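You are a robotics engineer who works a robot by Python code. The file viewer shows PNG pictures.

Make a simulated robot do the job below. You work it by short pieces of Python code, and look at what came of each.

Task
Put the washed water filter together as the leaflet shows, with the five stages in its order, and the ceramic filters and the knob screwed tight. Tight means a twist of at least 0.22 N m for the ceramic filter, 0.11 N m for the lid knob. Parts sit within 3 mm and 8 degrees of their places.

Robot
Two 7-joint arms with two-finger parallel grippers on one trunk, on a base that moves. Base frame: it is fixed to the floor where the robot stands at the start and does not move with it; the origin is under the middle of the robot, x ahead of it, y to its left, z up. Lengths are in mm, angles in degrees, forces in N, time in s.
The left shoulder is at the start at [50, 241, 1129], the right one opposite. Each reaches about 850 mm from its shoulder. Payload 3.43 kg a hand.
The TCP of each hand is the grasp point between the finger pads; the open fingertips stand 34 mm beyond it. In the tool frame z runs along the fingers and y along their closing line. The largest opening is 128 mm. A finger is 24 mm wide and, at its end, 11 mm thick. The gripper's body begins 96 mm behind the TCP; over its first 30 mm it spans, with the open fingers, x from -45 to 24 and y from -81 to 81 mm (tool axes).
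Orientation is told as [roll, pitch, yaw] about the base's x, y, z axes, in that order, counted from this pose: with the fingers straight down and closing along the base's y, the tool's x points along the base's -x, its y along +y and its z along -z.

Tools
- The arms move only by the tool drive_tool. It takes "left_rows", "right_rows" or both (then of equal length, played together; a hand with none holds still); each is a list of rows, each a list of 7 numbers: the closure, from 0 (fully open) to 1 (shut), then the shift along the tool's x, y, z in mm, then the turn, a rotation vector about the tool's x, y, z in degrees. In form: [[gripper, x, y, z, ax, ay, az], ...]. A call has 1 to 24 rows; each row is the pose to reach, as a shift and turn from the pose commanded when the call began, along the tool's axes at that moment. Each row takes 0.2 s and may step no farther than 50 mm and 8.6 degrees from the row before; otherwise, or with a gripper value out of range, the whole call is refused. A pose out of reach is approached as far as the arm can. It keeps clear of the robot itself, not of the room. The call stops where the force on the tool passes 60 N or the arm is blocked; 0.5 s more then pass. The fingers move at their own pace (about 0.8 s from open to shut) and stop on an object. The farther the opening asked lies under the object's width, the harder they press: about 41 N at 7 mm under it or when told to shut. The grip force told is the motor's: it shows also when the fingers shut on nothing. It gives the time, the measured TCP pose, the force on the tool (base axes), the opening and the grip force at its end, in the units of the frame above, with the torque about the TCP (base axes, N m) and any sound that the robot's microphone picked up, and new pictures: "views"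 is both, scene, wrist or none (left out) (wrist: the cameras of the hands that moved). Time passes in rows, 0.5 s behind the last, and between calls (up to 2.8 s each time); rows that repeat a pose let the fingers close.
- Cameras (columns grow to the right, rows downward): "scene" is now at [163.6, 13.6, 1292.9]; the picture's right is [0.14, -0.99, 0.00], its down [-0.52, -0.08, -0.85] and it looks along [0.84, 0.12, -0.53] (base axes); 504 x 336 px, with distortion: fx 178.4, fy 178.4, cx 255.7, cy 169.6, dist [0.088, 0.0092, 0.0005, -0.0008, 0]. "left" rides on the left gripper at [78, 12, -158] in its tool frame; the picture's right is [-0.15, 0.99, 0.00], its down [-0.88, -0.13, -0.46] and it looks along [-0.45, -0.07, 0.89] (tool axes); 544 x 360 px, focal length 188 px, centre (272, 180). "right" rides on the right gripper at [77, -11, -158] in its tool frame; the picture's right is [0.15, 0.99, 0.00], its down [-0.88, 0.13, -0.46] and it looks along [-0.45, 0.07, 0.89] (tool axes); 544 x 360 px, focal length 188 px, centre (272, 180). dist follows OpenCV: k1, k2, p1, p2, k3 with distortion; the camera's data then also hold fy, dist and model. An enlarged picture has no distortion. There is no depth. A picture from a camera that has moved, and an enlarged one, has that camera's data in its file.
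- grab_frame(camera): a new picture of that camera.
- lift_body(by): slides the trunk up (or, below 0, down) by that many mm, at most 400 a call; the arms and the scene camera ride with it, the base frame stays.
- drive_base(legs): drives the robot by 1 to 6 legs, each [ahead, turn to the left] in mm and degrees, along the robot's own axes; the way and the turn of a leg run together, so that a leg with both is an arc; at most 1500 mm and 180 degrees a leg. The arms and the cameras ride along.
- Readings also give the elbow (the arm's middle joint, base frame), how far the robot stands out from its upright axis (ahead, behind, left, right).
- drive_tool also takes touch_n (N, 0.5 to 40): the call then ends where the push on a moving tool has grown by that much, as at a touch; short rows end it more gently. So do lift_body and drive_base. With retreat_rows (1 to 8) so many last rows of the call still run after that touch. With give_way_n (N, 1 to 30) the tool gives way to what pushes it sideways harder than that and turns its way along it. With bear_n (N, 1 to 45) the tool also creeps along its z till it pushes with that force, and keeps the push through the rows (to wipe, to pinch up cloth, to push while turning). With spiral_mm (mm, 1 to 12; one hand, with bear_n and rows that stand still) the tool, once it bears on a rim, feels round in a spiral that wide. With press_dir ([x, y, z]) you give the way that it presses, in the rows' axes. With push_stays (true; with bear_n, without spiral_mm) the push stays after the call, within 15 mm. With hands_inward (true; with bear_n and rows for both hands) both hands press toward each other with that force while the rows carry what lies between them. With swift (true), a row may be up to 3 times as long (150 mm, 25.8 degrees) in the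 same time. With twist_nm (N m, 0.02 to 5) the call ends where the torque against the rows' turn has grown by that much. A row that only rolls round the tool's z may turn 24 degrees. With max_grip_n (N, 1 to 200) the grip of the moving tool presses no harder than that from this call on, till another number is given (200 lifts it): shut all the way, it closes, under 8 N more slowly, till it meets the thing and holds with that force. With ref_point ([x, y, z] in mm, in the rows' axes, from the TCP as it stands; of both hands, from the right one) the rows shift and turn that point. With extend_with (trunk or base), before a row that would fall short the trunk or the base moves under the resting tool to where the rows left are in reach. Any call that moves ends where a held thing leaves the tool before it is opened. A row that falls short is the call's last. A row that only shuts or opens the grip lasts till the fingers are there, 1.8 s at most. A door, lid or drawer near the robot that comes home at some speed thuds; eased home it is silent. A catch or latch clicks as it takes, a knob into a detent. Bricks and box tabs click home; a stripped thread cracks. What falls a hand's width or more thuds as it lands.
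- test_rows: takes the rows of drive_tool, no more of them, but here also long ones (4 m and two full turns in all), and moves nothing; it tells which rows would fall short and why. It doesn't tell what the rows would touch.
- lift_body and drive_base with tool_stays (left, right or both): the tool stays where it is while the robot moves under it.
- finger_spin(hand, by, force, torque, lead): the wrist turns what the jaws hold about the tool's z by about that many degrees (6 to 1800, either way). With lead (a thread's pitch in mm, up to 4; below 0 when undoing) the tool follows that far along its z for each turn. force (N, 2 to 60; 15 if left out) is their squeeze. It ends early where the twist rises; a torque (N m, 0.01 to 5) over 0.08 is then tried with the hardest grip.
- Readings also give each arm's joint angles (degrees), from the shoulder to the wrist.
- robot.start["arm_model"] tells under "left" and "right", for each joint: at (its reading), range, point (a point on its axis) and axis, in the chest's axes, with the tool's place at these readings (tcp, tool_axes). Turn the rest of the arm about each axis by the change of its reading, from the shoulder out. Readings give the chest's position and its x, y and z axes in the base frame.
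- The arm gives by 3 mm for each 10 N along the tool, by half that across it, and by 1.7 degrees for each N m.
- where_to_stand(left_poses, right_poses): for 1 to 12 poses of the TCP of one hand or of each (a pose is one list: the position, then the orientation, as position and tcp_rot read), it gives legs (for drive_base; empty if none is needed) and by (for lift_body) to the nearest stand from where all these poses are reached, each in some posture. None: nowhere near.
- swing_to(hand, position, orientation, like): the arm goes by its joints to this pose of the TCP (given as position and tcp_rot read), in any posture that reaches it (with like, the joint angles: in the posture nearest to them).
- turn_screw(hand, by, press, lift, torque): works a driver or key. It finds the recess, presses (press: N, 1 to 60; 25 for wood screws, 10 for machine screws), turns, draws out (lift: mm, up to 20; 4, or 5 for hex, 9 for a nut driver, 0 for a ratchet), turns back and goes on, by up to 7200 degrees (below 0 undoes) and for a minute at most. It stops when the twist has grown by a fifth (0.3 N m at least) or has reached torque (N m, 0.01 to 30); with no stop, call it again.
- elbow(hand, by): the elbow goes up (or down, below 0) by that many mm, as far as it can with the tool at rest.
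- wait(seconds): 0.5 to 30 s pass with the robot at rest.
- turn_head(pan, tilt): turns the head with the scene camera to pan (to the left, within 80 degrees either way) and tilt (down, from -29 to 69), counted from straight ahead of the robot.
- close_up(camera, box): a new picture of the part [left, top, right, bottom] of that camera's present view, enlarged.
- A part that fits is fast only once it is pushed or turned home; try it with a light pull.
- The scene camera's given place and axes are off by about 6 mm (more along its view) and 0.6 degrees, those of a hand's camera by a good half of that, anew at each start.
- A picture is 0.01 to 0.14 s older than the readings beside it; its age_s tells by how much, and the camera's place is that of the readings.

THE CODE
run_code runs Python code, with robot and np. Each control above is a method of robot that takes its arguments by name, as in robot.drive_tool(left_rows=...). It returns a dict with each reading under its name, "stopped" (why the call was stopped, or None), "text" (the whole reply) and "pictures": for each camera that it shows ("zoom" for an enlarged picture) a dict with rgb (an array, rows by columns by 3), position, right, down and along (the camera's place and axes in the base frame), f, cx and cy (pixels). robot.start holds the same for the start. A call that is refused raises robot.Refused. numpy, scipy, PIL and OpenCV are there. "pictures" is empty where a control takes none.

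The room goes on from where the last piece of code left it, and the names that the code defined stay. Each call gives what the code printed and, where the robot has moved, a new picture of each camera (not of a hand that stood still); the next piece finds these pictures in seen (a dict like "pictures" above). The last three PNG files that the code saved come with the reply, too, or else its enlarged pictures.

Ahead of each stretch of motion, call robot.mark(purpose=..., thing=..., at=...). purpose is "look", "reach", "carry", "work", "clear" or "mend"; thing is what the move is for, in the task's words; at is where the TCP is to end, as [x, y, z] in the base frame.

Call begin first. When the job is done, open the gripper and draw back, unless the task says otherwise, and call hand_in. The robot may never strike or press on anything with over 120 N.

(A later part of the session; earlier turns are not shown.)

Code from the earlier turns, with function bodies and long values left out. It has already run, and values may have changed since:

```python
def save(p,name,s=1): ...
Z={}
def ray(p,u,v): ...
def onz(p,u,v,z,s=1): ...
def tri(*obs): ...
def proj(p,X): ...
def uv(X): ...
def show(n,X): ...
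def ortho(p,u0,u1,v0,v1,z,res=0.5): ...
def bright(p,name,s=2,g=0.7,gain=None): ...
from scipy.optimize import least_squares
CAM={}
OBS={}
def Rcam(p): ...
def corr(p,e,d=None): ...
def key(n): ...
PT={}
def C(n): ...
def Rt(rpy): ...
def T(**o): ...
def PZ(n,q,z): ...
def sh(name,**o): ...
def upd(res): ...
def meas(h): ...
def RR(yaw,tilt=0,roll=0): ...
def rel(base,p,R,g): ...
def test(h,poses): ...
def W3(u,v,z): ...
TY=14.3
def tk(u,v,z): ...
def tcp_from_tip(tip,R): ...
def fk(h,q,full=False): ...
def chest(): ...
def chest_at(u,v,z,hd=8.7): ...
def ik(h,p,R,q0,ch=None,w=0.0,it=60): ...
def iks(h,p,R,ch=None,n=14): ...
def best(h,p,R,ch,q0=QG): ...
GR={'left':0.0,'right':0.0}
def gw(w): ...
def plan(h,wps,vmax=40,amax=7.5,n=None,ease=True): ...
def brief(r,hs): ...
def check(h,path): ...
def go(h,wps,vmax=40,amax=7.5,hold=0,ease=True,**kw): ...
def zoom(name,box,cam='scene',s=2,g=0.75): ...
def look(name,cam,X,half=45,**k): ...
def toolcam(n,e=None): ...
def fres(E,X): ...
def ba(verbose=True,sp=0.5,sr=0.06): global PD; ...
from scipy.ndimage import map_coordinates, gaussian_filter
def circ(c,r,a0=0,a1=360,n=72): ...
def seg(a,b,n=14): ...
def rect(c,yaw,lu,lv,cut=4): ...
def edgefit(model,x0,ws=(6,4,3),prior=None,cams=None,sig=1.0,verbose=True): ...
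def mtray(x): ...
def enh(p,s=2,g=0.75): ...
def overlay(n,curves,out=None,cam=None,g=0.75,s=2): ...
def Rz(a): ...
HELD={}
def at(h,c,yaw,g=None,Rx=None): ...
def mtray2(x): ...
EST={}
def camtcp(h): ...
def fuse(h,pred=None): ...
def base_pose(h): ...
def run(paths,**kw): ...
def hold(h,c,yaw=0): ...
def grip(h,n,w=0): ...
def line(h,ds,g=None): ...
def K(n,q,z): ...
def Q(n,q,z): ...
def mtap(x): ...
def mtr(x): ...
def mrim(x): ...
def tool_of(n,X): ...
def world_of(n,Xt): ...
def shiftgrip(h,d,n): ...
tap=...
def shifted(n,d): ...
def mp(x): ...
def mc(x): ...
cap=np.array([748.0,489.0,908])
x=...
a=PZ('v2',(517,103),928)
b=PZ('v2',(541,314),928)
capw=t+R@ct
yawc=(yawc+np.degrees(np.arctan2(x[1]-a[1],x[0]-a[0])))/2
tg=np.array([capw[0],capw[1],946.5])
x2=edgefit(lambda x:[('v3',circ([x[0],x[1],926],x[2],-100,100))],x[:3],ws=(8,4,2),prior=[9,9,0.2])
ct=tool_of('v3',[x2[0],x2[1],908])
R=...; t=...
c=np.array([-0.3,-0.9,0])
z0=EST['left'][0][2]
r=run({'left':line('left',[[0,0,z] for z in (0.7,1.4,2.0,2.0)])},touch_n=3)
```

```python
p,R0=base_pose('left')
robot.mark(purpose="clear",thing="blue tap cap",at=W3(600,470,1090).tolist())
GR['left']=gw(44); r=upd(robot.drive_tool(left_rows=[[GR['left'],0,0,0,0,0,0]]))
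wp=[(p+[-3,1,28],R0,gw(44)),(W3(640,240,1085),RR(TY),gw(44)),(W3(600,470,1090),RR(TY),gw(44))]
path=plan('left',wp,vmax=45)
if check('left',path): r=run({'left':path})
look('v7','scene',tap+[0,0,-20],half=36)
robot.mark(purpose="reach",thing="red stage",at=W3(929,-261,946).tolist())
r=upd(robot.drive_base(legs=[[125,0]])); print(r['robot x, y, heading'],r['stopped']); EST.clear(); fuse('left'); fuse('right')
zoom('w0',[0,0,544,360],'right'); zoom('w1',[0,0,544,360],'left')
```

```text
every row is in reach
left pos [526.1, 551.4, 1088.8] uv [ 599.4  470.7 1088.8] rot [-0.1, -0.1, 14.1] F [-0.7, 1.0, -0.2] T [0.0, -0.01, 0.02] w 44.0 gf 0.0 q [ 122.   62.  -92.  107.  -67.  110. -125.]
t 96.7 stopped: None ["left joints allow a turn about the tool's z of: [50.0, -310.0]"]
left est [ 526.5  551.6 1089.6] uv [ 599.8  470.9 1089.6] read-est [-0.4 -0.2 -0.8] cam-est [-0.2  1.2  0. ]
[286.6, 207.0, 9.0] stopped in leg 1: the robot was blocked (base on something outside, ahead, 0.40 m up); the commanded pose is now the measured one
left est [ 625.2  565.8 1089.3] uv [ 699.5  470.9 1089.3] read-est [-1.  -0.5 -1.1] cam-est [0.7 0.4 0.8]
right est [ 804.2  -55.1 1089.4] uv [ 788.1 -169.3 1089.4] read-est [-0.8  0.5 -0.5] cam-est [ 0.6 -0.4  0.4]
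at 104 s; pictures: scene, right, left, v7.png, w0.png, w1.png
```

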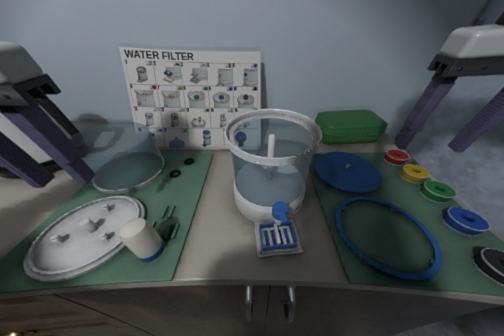

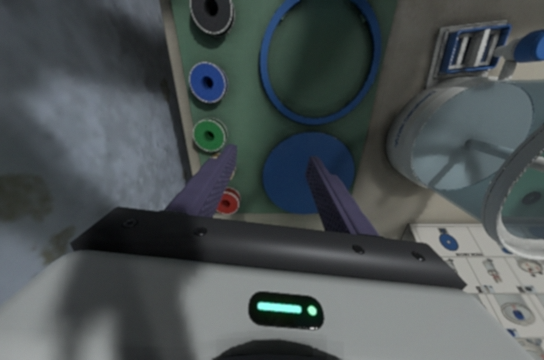

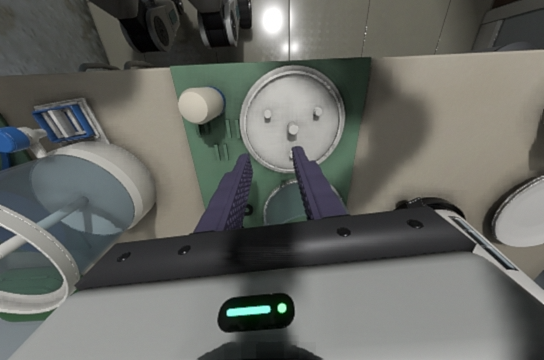

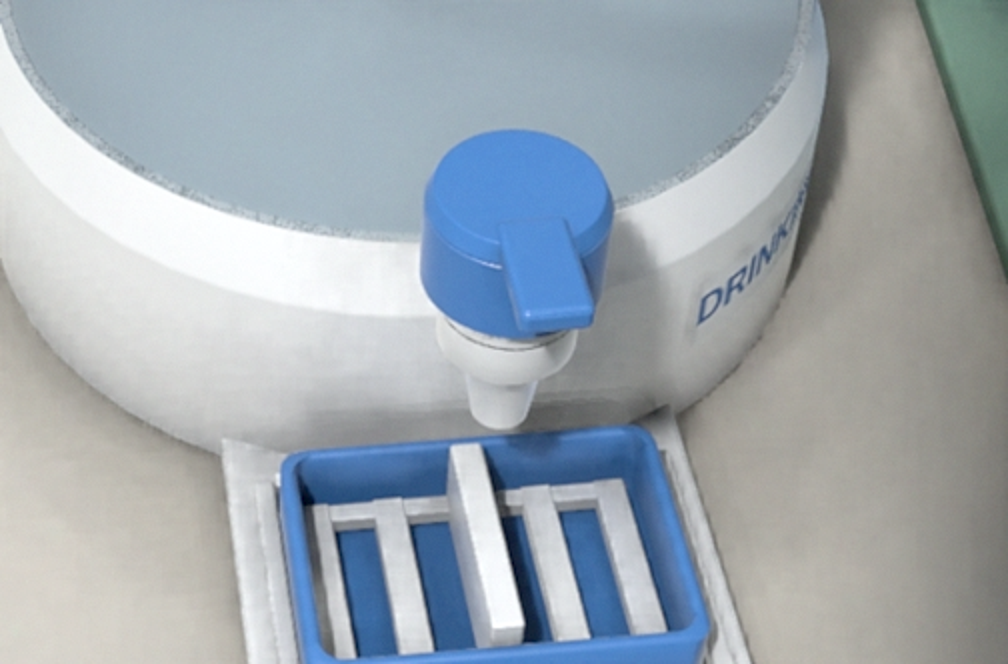

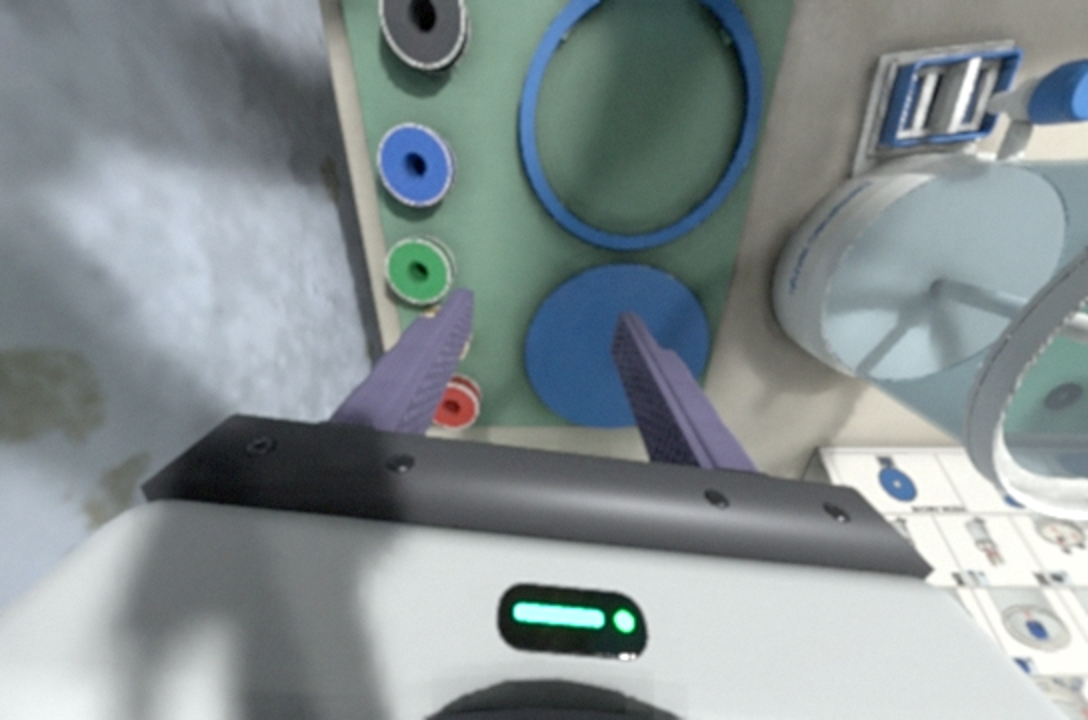

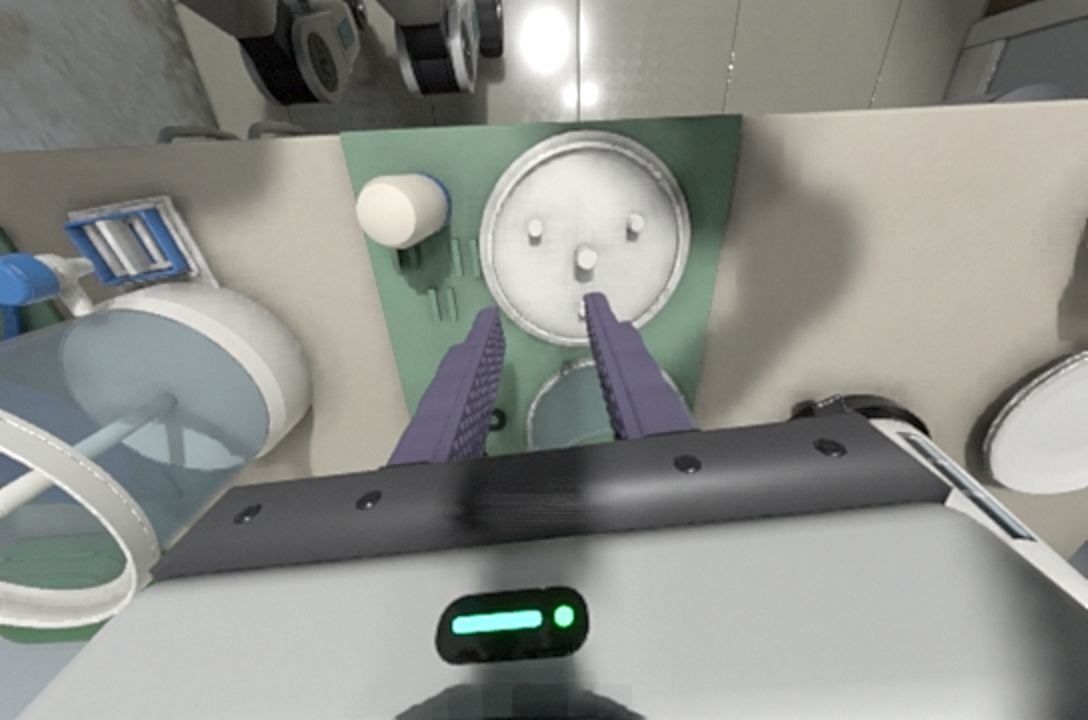

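```python
zoom('w2',[160,0,290,110],'right'); zoom('w3',[160,100,290,220],'right'); zoom('w4',[375,135,504,250],'scene')
SG={'red':PT['red'],'green':PT['green'],'yellow':W3(854,-263,931),'blue':W3(708,-263,931),'black':W3(622,-247,931)}
def ms(x,pics): return [(n,circ(x[:3],r,*a)) for n,r,a in [(n,x[3],a) for n,a in pics]]
for k in SG: print(k,[ (n,(2*proj(C(n),SG[k])[0]).round()) for n in ('w2','w3','w4')])
test('right',[(W3(929,-261,1000),RR(-12)),(W3(929,-261,946),RR(-12)),(W3(900,-230,1050),RR(-12)),(W3(820,-50,1150),RR(-12)),(W3(792,132,1150),RR(-12)),(W3(792,132,1005),RR(-12))])
```

```text
red [('w2', array([ 554., 1330.])), ('w3', array([554., 619.])), ('w4', array([371., 113.]))]
green [('w2', array([443., 889.])), ('w3', array([452., 215.])), ('w4', array([584., 306.]))]
yellow [('w2', array([ 520., 1107.])), ('w3', array([522., 415.])), ('w4', array([464., 211.]))]
blue [('w2', array([446., 517.])), ('w3', array([ 454., -126.])), ('w4', array([708., 478.]))]
black [('w2', array([465.,  16.])), ('w3', array([ 472., -586.])), ('w4', array([873., 716.]))]
every row is in reach
at 104 s; pictures: scene, w2.png, w3.png, w4.png
```

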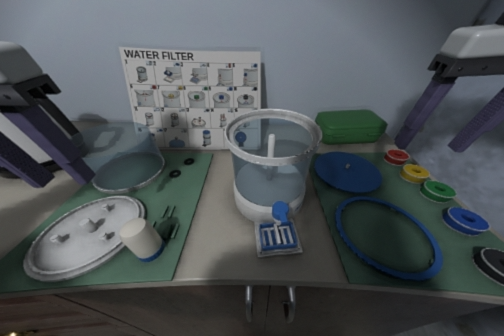

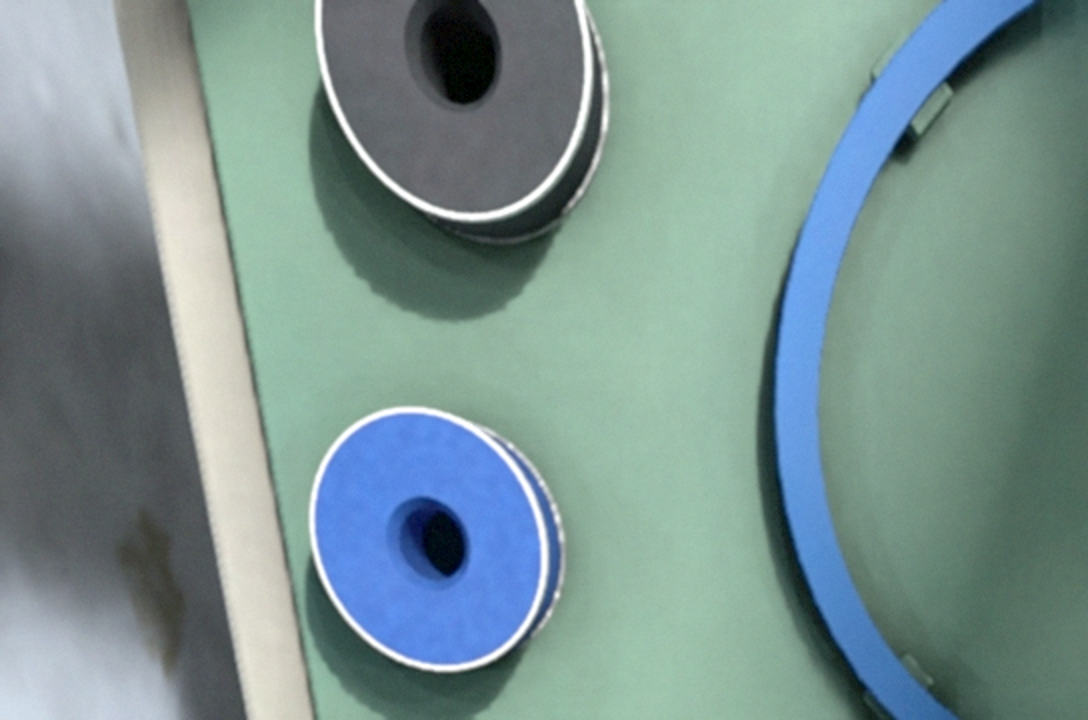

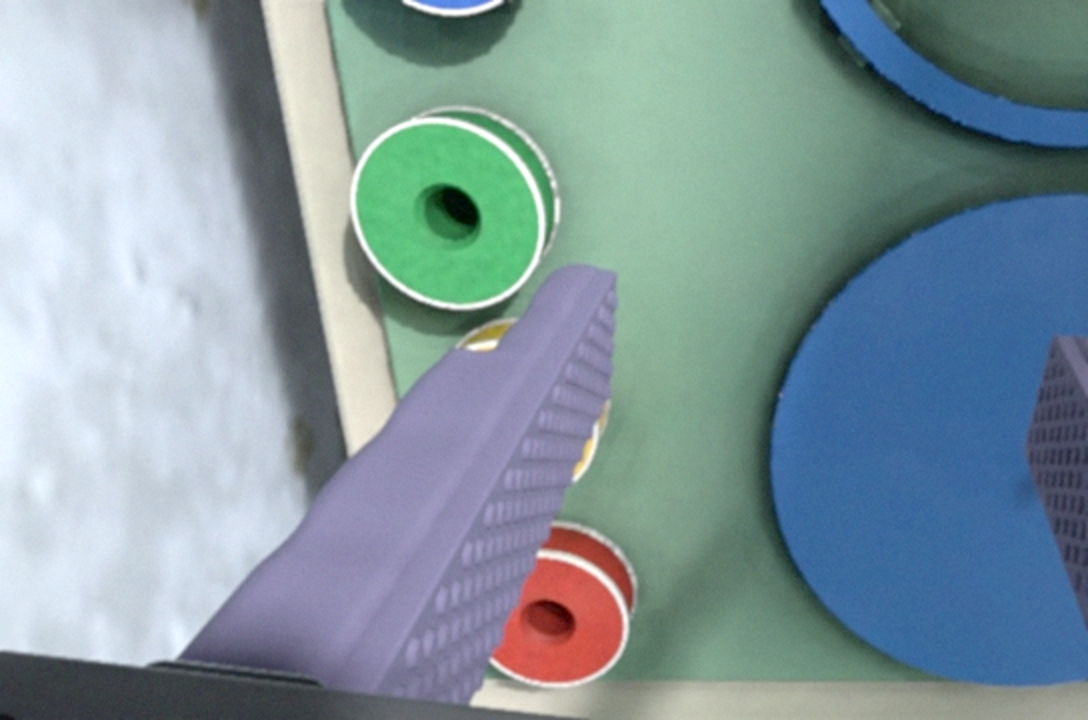

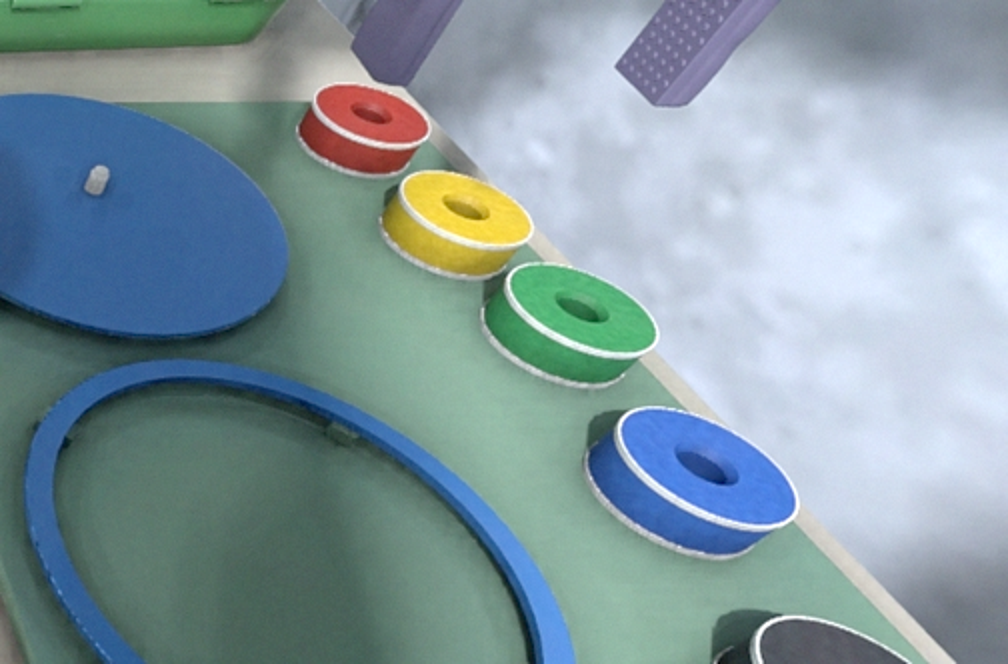

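```python
OBS['red'].update(w3=(547,620),w4=(371,112)); OBS['green'].update(w3=(448,213),w4=(582,309))
OBS['blue']=dict(w2=(428,538),w4=(707,468),h3=(99,291),rightmat=(724,371),n3=(311,264))
OBS['black']=dict(w2=(453,45),rightmat=(754,492),hr2=(271,308),n3=(305,133))
OBS['yellow']=dict(w4=(466,208),a3=(804,588),c2=(831,516),rightmat=(632,216))
del OBS['red']['rightmat']
ba(['red','yellow','green','blue','black','rod','GEO'],sp=0.8)
for k in ('red','green','blue'):
    n='w2' if k=='blue' else 'w3'
    x=edgefit(lambda x:[(n,circ(x[:3],x[3],-80,80)),('w4',circ(x[:3],x[3],-110,20)),('w4',circ([x[0],x[1],x[4]],x[3],110,200))],[*PT[k],25,908],ws=(4,2))
zoom('w5',[215,105,330,240],'scene'); zoom('w6',[400,70,544,200],'right')
sh('rod base',t3=(492,637),w0=(938,288),w1=(168,404),r3=(273,430),h1=(478,345))
```

```text
scene [ 2.64 -5.52  0.65 -0.19 -0.12  0.38] +- [0.82 1.04 0.94 0.11 0.08 0.06]
left [ 1.13  3.25  3.81 -0.17 -0.24  0.25] +- [0.43 0.6  1.01 0.1  0.08 0.08]
right [-1.3   2.2   3.42 -0.1  -0.15 -0.06] +- [0.34 0.55 0.98 0.1  0.07 0.06]
rod [ 765.   243.2 1088.3] uv [ 791.9  131.6 1088.3] +- [0.8 0.5 1. ]
red [ 957.3 -126.8  931.2] uv [ 929.4 -262.   931.2] +- [1.3 0.8 1.4]
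green [ 823.1 -159.6  932.6] uv [ 792.  -275.4  932.6] +- [1.  0.7 1.3]
GEO [11.6  1.2 34.3] uv [11.6 -0.4 34.3] +- [0.2 0.3 0.9]
blue [ 743.4 -162.3  931.7] uv [ 712.7 -266.6  931.7] +- [0.9 0.7 1.2]
black [ 656.  -157.3  931.8] uv [ 626.9 -249.2  931.8] +- [0.8 0.6 1.2]
yellow [ 884.5 -140.4  932.1] uv [ 855.4 -265.1  932.1] +- [2.  0.9 1.6]
big [('filt', 'i3', array([ 0.5, -3.6])), ('hFL', 'k1', array([0.3, 4.6]))]
fit [ 957.71 -126.92  931.1    25.35  911.56] med res 0.11
fit [ 824.28 -159.83  931.74   25.31  912.  ] med res 0.07
fit [ 744.37 -162.15  931.88   25.47  912.28] med res 0.13
rod base [766.4 243.2 967. ] uv [793.3 131.4 967. ] [1.8, 0.3, 3.6, 1.3, 2.6]
at 104 s; pictures: w5.png, w6.png
```

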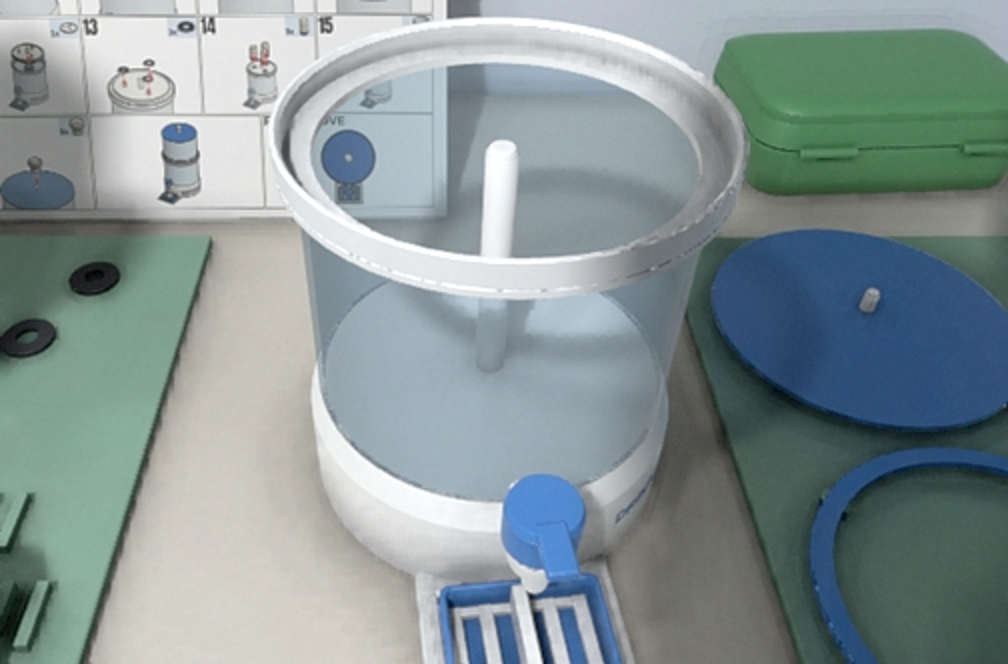

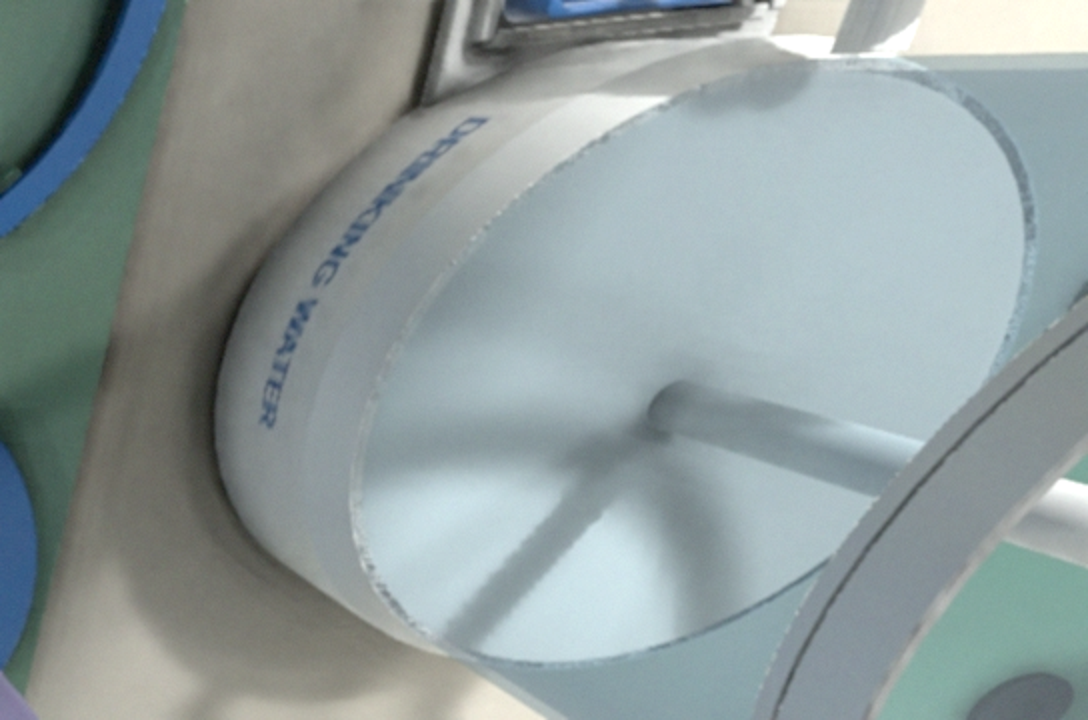

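```python
YS=-12
def fit_top(n,X,r,z=None,arc=(-100,100),ws=(9,5,2),rfree=0.3):
    z=X[2] if z is None else z
    return edgefit(lambda x:[(n,circ([x[0],x[1],z],x[2],*arc))],[X[0],X[1],r],ws=ws,prior=[20,20,rfree])
def seen_at(n,X):
    """world place of X (as fitted in hand picture n) in terms of the hand's pose estimate"""
    t,R=EST[CAM[n]]; return t+R@tool_of(n,X)
def pick_stage(k,via=[]):
    X=np.array([PT[k][0],PT[k][1],931.8]); tg=np.array([X[0],X[1],953.4])
    robot.mark(purpose="reach",thing=k+" stage",at=tg.tolist())
    path=plan('right',via+[(tg+[0,0,38],RR(YS),gw(70))],vmax=45)
    if not check('right',path): return False
    r=run({'right':path}); n='s_'+k; look(n,'right',X,half=50)
    x=fit_top(n,X,25.4,arc=(YS-60,YS+60)); x=edgefit(lambda x:[(n,circ([x[0],x[1],931.8],25.4,YS-60,YS+60)),(n,circ([x[0],x[1],931.8],x[2]))],[x[0],x[1],8.7],ws=(4,2))
    overlay(n,[circ([x[0],x[1],931.8],25.4),circ([x[0],x[1],931.8],x[2],n=24)])
    Xw=seen_at(n,[x[0],x[1],931.8]); print('stage at',Xw,'expected',X)
    if np.linalg.norm(Xw-X)>5: return False
    r=go('right',[(np.array([Xw[0],Xw[1],953.4]),RR(YS),gw(64))],vmax=22)
    r=grip('right',25)
    if not 47<r['right_gripper_width']<53: return False
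    n2='g_'+k; look(n2,'right',X,half=50); t,R=EST['right']; X2=world_of(n2,R.T@(Xw-t))
    x=edgefit(lambda x:[(n2,circ([x[0],x[1],X2[2]],25.4,YS-50,YS+50)),(n2,circ([x[0],x[1],X2[2]],x[2]))],[X2[0],X2[1],8.7],ws=(6,4,2))
    overlay(n2,[circ([x[0],x[1],X2[2]],25.4),circ([x[0],x[1],X2[2]],x[2],n=24)])
    o=tool_of(n2,[x[0],x[1],X2[2]-24]); print('bottom centre in tool',o)
    HELD['right']=(o,R.T@Rz(YS)); return True
ok=pick_stage('red',[(W3(880,-230,1040),RR(-8),gw(72))])
```

```text
every row is in reach
right pos [958.2, -124.3, 991.9] uv [ 930.7 -259.7  991.9] rot [0.0, 0.0, -12.0] F [0.0, -1.1, 0.9] T [0.01, -0.02, 0.02] w 70.0 gf 0.1 q [ 105.   32. -108.   29.  -75.   96. -164.]
t 106.1 stopped: None ["right joints allow a turn about the tool's z of: [340.0, -10.0]", 'stops so far: 1']
right est [ 956.9 -126.4  991. ] uv [ 929.1 -261.6  991. ] read-est [1.3 2.1 0.9] cam-est [-1.5 -1.2 -1.2]
fit [ 955.48 -128.06   26.17] med res 0.05
fit [ 956.23 -128.34    9.1 ] med res 0.44
stage at [ 957.95 -127.1   933.03] expected [ 957.27 -126.8   931.8 ]
right pos [958.4, -126.9, 954.4] uv [ 930.5 -262.3  954.4] rot [0.1, -0.2, -12.1] F [-0.6, -0.5, 0.9] T [0.06, -0.01, -0.02] w 66.8 gf 0.1 q [ 101.   34. -108.   33.  -76.   92. -162.]
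t 107.3 stopped: None ["right joints allow a turn about the tool's z of: [340.0, -10.0]", 'stops so far: 1']
right est [ 958.1 -127.2  953.9] uv [ 930.2 -262.6  953.9] read-est [0.3 0.3 0.5] cam-est [ 0.  -0.4  0.2]
right pos [958.4, -126.6, 954.5] uv [ 930.5 -262.   954.5] rot [0.0, -0.1, -12.1] F [-0.1, -0.4, -0.2] T [0.01, 0.02, 0.02] w 50.9 gf 23.1 q [ 101.   34. -108.   33.  -76.   92. -162.]
t 108.3 stopped: None ["right joints allow a turn about the tool's z of: [340.0, -10.0]", 'stops so far: 1']
fit [ 957.46 -127.63    9.24] med res 0.55
bottom centre in tool [ 0.69 -0.37 44.82]
at 108 s; pictures: scene, right, s_red.png, g_red.png
```

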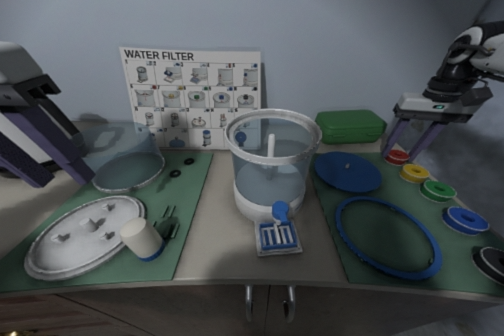

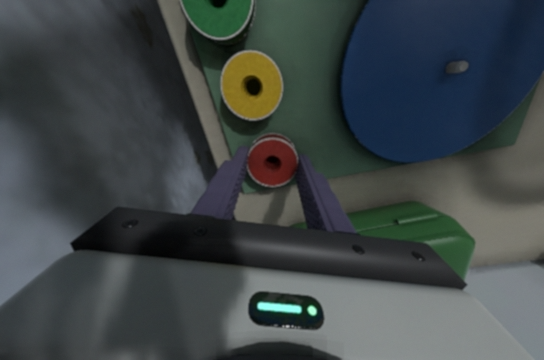

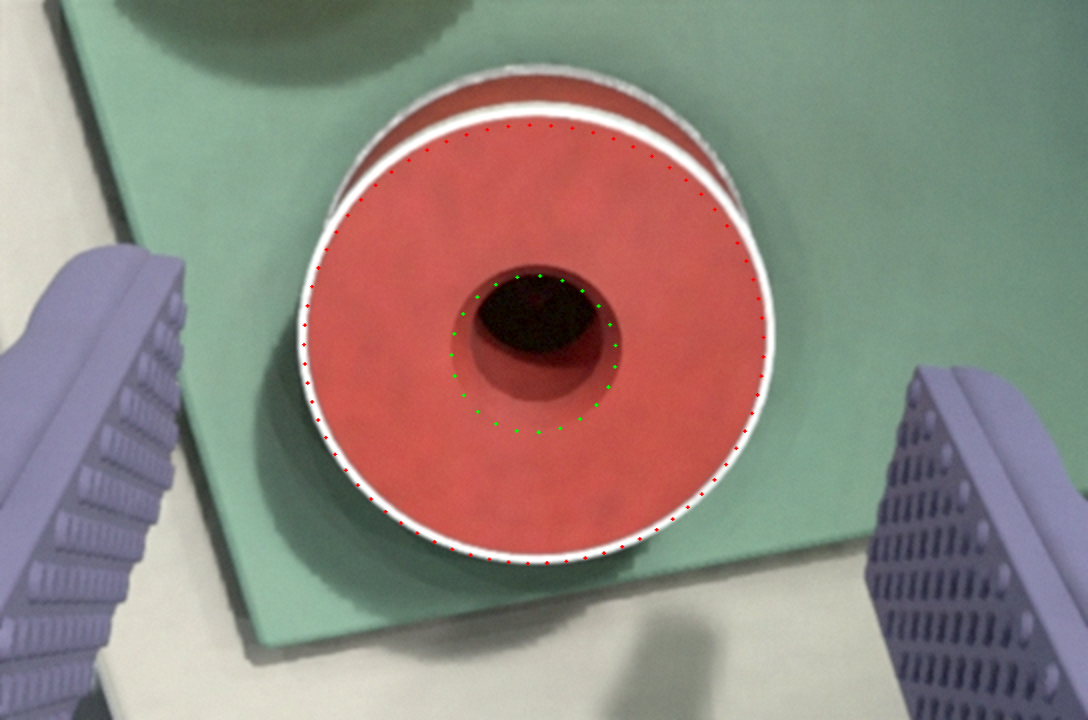

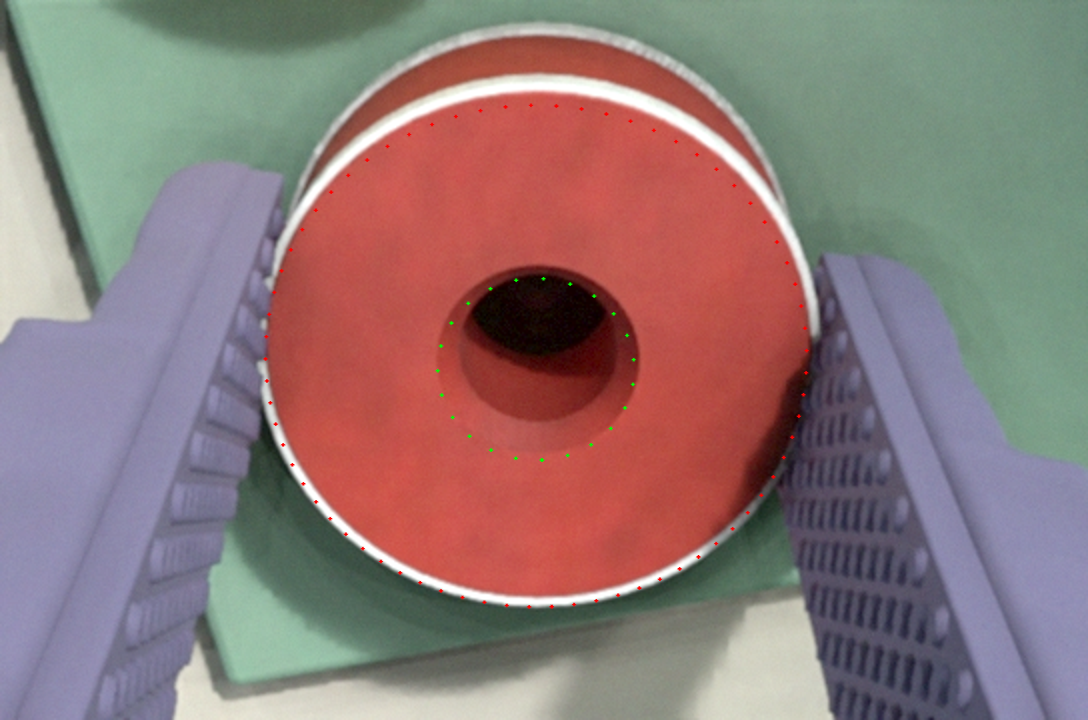

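```python
def circfit(n,X,r,pol=1,arc=(0,360),ws=(14,7,3),cam=None,rsd=1.0,chan=None,N=90,verbose=True):
    """circle at fixed height; pol=+1: brighter outward"""
    p=cam or C(n); a=Z[n]['rgb'].astype(float); im=gaussian_filter(np.sqrt(a.min(2) if chan is None else np.clip(chan(a),0,None))*16,1.0)
    x=np.array([X[0],X[1],r],float); z=X[2]; ang=np.radians(np.linspace(*arc,N)); D=np.stack([np.cos(ang),np.sin(ang),0*ang],1); H,Wd=im.shape
    for w in ws:
        c=np.array([x[0],x[1],z]); q=proj(p,c+x[2]*D); sc=np.linalg.norm(proj(p,c+(x[2]+1)*D)-q,axis=1)
        o=np.arange(-w,w+.01,0.25)[None]/sc[:,None]; S=proj(p,(c+(x[2]+o)[...,None]*D[:,None]).reshape(-1,3)).reshape(N,-1,2)-0.5
        g=pol*np.gradient(map_coordinates(im,[S[...,1],S[...,0]],order=1,mode='nearest'),0.25,axis=1); g=gaussian_filter(g,(0,2))
        gi=g.argmax(1); P=c+(x[2]+o[np.arange(N),gi])[:,None]*D
        wt=np.clip(g.max(1)/4,0,1)*((q[:,0]>2)&(q[:,0]<Wd-2)&(q[:,1]>2)&(q[:,1]<H-2))*(gi>0)*(gi<g.shape[1]-1)
        s=least_squares(lambda y:np.r_[(np.hypot(P[:,0]-y[0],P[:,1]-y[1])-y[2])*sc*wt,(y[2]-r)/rsd],x,loss='cauchy',f_scale=0.7); x=s.x
    if verbose: print(n,'circle',x.round(2),'med',np.median(np.abs(s.fun)).round(2),'used',int((wt>0.5).sum()))
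    return np.array([x[0],x[1],z]),x[2]
X,rr=circfit('g_red',[957,-127.6,932],25); o=tool_of('g_red',X-[0,0,24]); print(o)
Xs,rs=circfit('s_red',[956,-128,931.8],25); print(seen_at)
HELD['right']=(o,HELD['right'][1]); ROD=np.array([765.4,243.4,1088.3])
def carry_stage(k):
    t,R=EST['right']; c=t+R@HELD['right'][0]; d=(ROD-c)*[1,1,0]
    wp=[at('right',c+d*0.02+[0,0,45],YS),at('right',c*[1,1,0]+d*0.33+[0,0,1085],YS),at('right',c*[1,1,0]+d*0.62+[0,0,1122],YS),at('right',ROD+[0,0,22]-d*0.03,YS),at('right',ROD+[0,0,5],YS)]
    robot.mark(purpose="carry",thing=k+" stage",at=at('right',[ROD[0],ROD[1],967+24*list(STG).index(k)],YS)[0].tolist())
    path=plan('right',wp,vmax=45)
    # clearance of the stage and fingers over the rim
    cl=min([(p+R@HELD['right'][0])[2]-1101.4 for p,R,g in path if 40<np.linalg.norm((p-ROD)[:2])<93.4+45]); print('over rim',round(cl,1))
    if cl<5 or not check('right',path): return False
    run({'right':path}); return True
STG=['red','yellow','green','blue','black']
if carry_stage('red'):
    look('x1','right',ROD,half=110); look('x2','scene',ROD,half=36)
```

```text
g_red circle [ 956.84 -127.39   25.64] med 0.02 used 88
[ 1.35 -0.25 46.1 ]
s_red circle [ 955.23 -127.97   25.32] med 0.0 used 90
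<function seen_at at 0x7f91349b98a0>
over rim 14.5
every row is in reach
right pos [765.8, 242.6, 1139.3] uv [ 792.6  130.9 1139.3] rot [0.2, -0.1, -12.1] F [0.4, 0.1, -1.4] T [-0.01, -0.02, 0.01] w 50.9 gf 24.2 q [ 125.    9.  -99.   66.  -57.  102. -102.]
t 111.8 stopped: None ["right joints allow a turn about the tool's z of: [290.0, -70.0]", 'stops so far: 1']
right est [ 766.5  242.6 1139.7] uv [ 793.3  130.8 1139.7] read-est [-0.7 -0.  -0.4] cam-est [ 0.2 -1.   0.7]
at 112 s; pictures: scene, right, x1.png, x2.png
```

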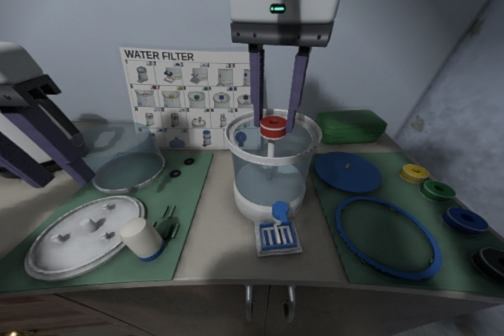

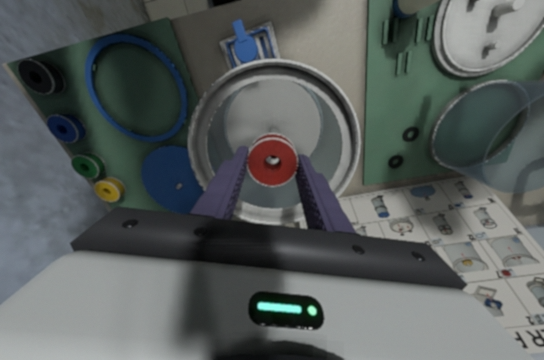

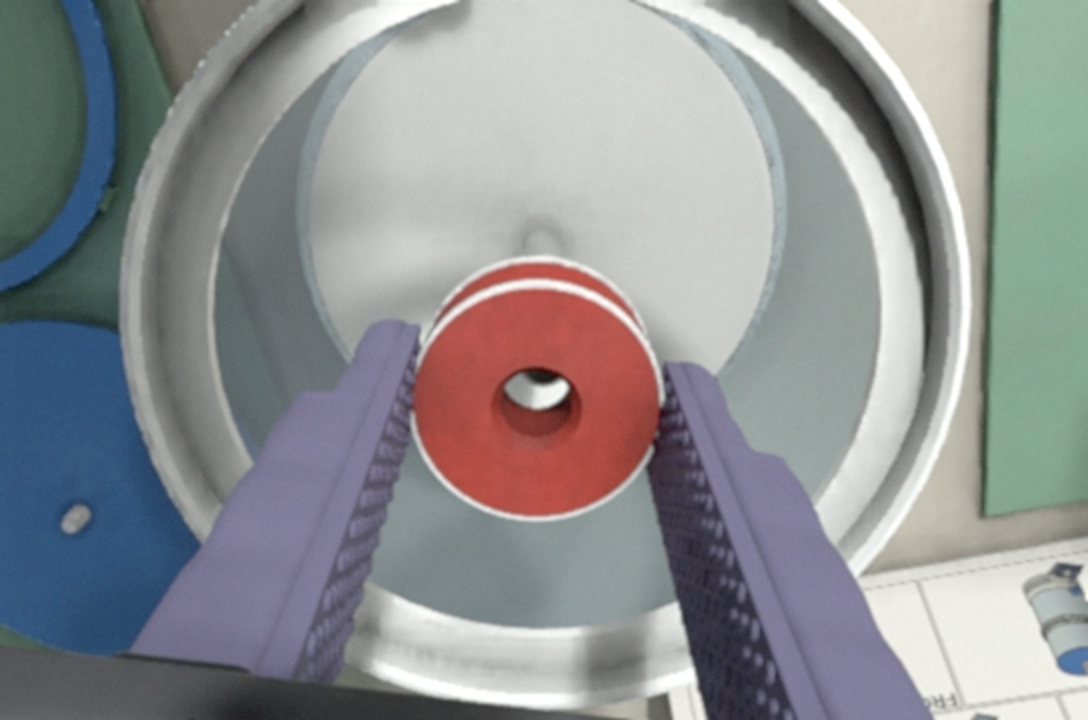

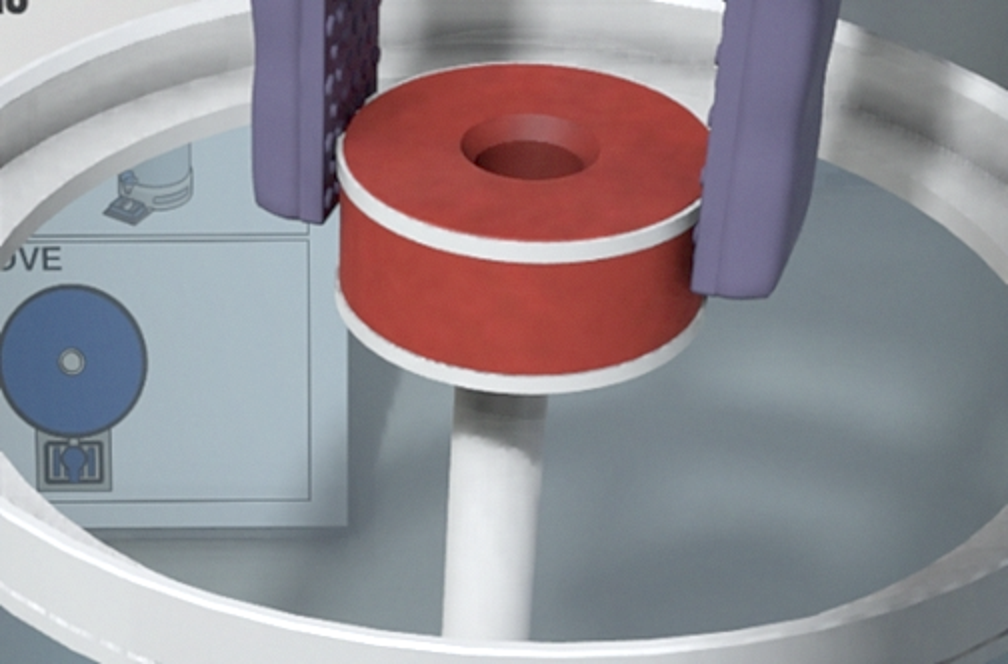

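```python
def rim_offset(n):
    Xr,rr=circfit(n,[ROD[0],ROD[1],1101.4],93.4,pol=-1,arc=(-110,100),rsd=0.5,ws=(10,5,2))
    Xs=world_of(n,HELD['right'][0]); return Xr,Xs
Xr,Xs=rim_offset('x1'); print(Xr,Xs,(Xs-Xr)[:2])
Xi,ri=circfit('x1',[ROD[0],ROD[1],1089],77,pol=1,arc=(-120,110),rsd=3,ws=(12,5,2))
overlay('x1',[circ(Xr,93.4),circ(Xi,ri),circ(Xs+[0,0,24],25.4),circ([Xr[0],Xr[1],1088.3],5,n=16)],'o1.png')
```

```text
x1 circle [766.51 243.26  93.89] med 0.04 used 61
[ 766.51  243.26 1101.4 ] [ 765.36  241.59 1094.36] [-1.14 -1.67]
x1 circle [765.01 244.08  77.75] med 0.12 used 57
at 112 s; pictures: o1.png
```

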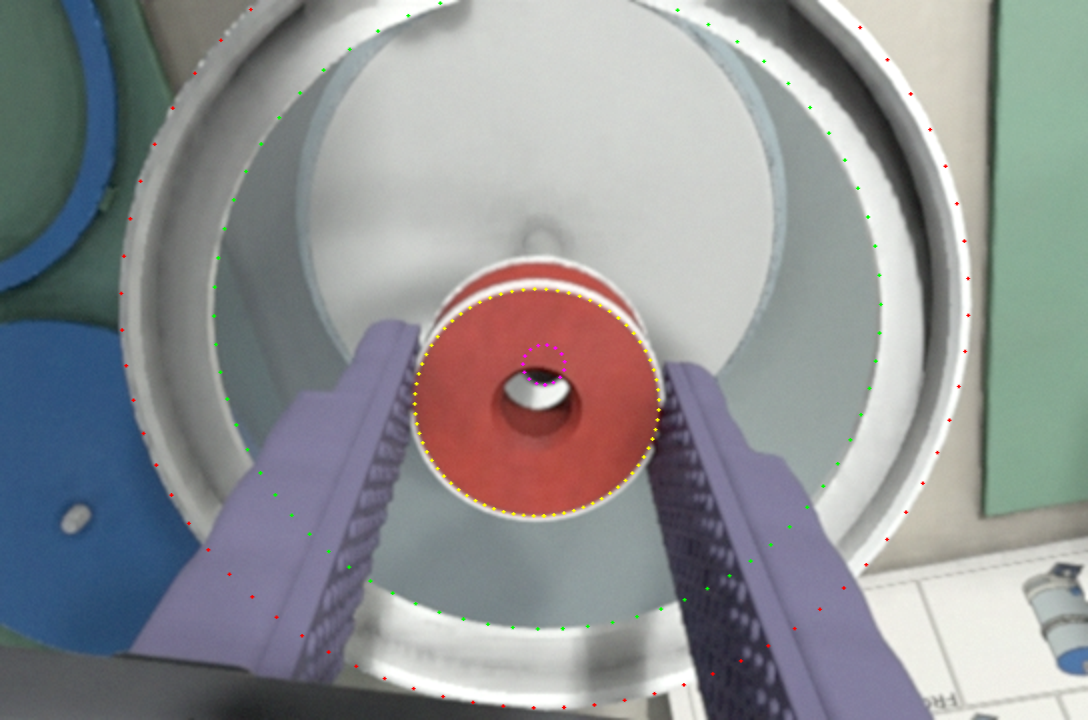

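```python
def lower_stage(k,c,careful=False):
    zb=967+24*STG.index(k); t,R=EST['right']; zt=zb+HELD['right'][0][2]; c=np.array([c[0],c[1],0.])
    if careful:
        r=run({'right':line('right',[c+[0,0,-z] for z in (2,6,10,15,20)])},touch_n=5); c=c*0
        if r['stopped']: return False
        t,R=EST['right']; wp=[(t*[1,1,0]+[0,0,zt+4],R)]
    else: wp=[(t+c+[0,0,-4],R),(t+c+[0,0,-14],R),((t+c)*[1,1,0]+[0,0,zt+4],R)]
    p=plan('right',wp,vmax=26)
    if not careful: p=line('right',[c+[0,0,-2],c+[0,0,-7]])+[w for w in p if w[0][2]<t[2]-12]
    r=run({'right':p})
    if r['stopped'] or np.abs(r['right_contact_force']).max()>12: return False
    r=run({'right':line('right',[[0,0,-z] for z in (2,4,5.5,7,8.5)])},touch_n=4)
    print('bottom at',(EST['right'][0][2]-HELD['right'][0][2]).round(1),'expected',zb)
    return abs(EST['right'][0][2]-zt)<3
ok=lower_stage('red',[0.6,1.7],True); print(ok)
look('x3','scene',[ROD[0],ROD[1],1000],half=50)
```

```text
right pos [767.1, 244.3, 1120.4] uv [ 794.1  132.4 1120.4] rot [0.4, -0.1, -12.0] F [0.4, -0.2, -1.5] T [-0.01, 0.01, -0.02] w 50.9 gf 23.4 q [ 124.   10.  -99.   69.  -58.   99. -101.]
t 113.3 stopped: None ["right joints allow a turn about the tool's z of: [290.0, -70.0]", 'stops so far: 1']
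right est [ 766.5  243.8 1120. ] uv [ 793.4  132.  1120. ] read-est [0.6 0.5 0.4] cam-est [-1.3 -1.   0.1]
right pos [767.6, 245.6, 1017.2] uv [ 794.8  133.6 1017.2] rot [0.3, -0.1, -11.9] F [-0.5, 0.9, -0.9] T [0.01, 0.01, 0.0] w 50.9 gf 23.8 q [ 116.   14. -104.   80.  -63.   87.  -96.]
t 114.8 stopped: None ["right joints allow a turn about the tool's z of: [290.0, -80.0]", 'stops so far: 1']
right est [ 767.1  244.3 1017.4] uv [ 794.1  132.4 1017.4] read-est [ 0.5  1.3 -0.2] cam-est [ 0.4 -0.4  0.6]
right pos [768.1, 245.4, 1009.3] uv [ 795.2  133.3 1009.3] rot [0.3, -0.1, -12.0] F [-0.1, -0.7, -0.3] T [-0.02, -0.01, -0.01] w 50.9 gf 23.4 q [ 116.   14. -105.   81.  -64.   86.  -96.]
t 116.1 stopped: None ["right joints allow a turn about the tool's z of: [290.0, -80.0]", 'stops so far: 1']
right est [ 767.2  244.2 1009.4] uv [ 794.2  132.3 1009.4] read-est [ 0.9  1.2 -0.1] cam-est [-0.5 -1.1  0.6]
bottom at 963.3 expected 967
False
at 116 s; pictures: scene, right, x3.png
```

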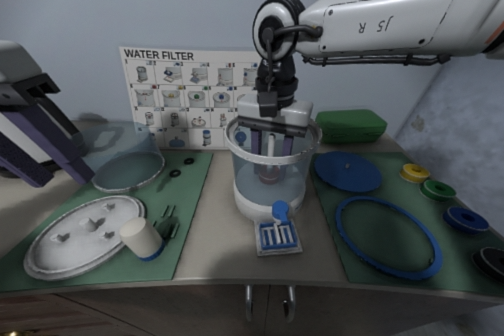

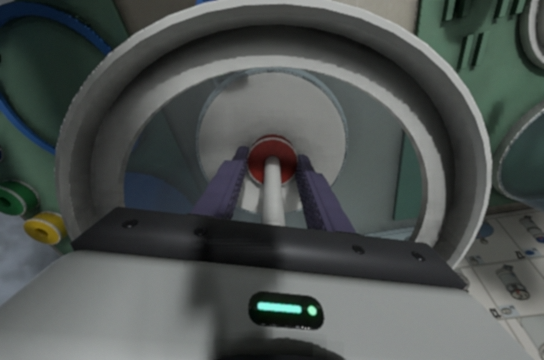

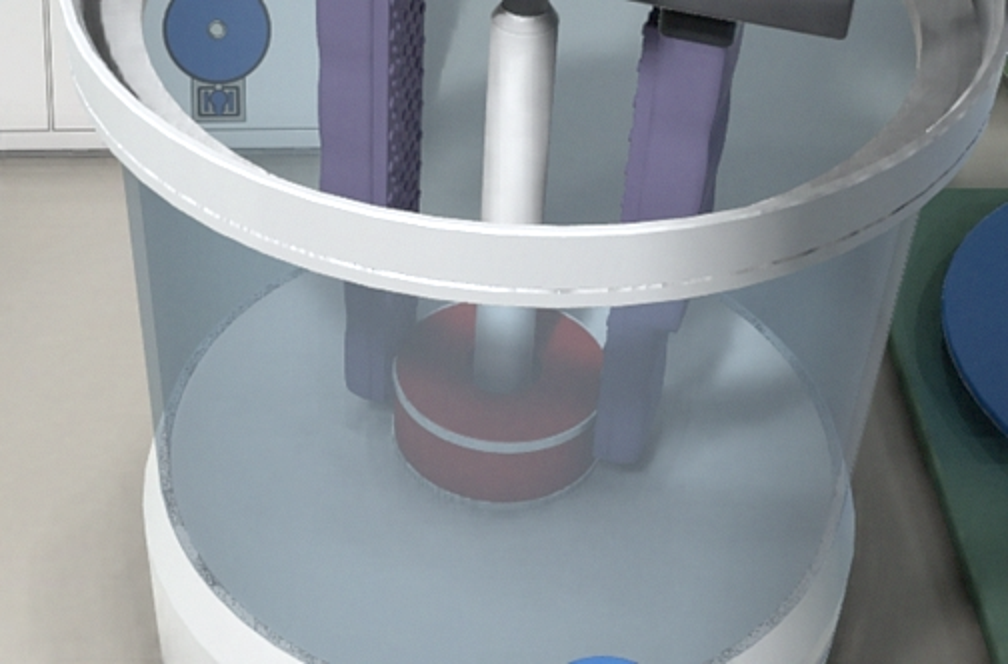

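```python
r=run({'right':line('right',[[0,0,-z] for z in (1,2,3,3.3,3.3)])},touch_n=3)
print('bottom at',(EST['right'][0][2]-HELD['right'][0][2]).round(1))
```

```text
right off by [0.9 1.1 3.2]
right pos [768.1, 245.3, 1009.3] uv [ 795.2  133.2 1009.3] rot [0.3, -0.1, -12.0] F [0.5, -0.7, 1.5] T [0.0, -0.02, -0.01] w 50.9 gf 23.2 q [ 116.   14. -105.   81.  -64.   86.  -96.]
t 117.2 stopped: stopped in row 3 (right hand): the force on the tool changed by as much as was asked; the commanded pose now lies on the row's line, as far along as the tool got ["right joints allow a turn about the tool's z of: [290.0, -80.0]", 'stops so far: 1', "stopped in row 3 (right hand): the force on the tool changed by as much as was asked; the commanded pose now lies on the row's line, as far along as the tool got"]
right est [ 767.3  244.  1009.6] uv [ 794.3  132.1 1009.6] read-est [ 0.8  1.3 -0.3] cam-est [-0.6 -1.   0.3]
bottom at 963.5
at 117 s; pictures: scene
```

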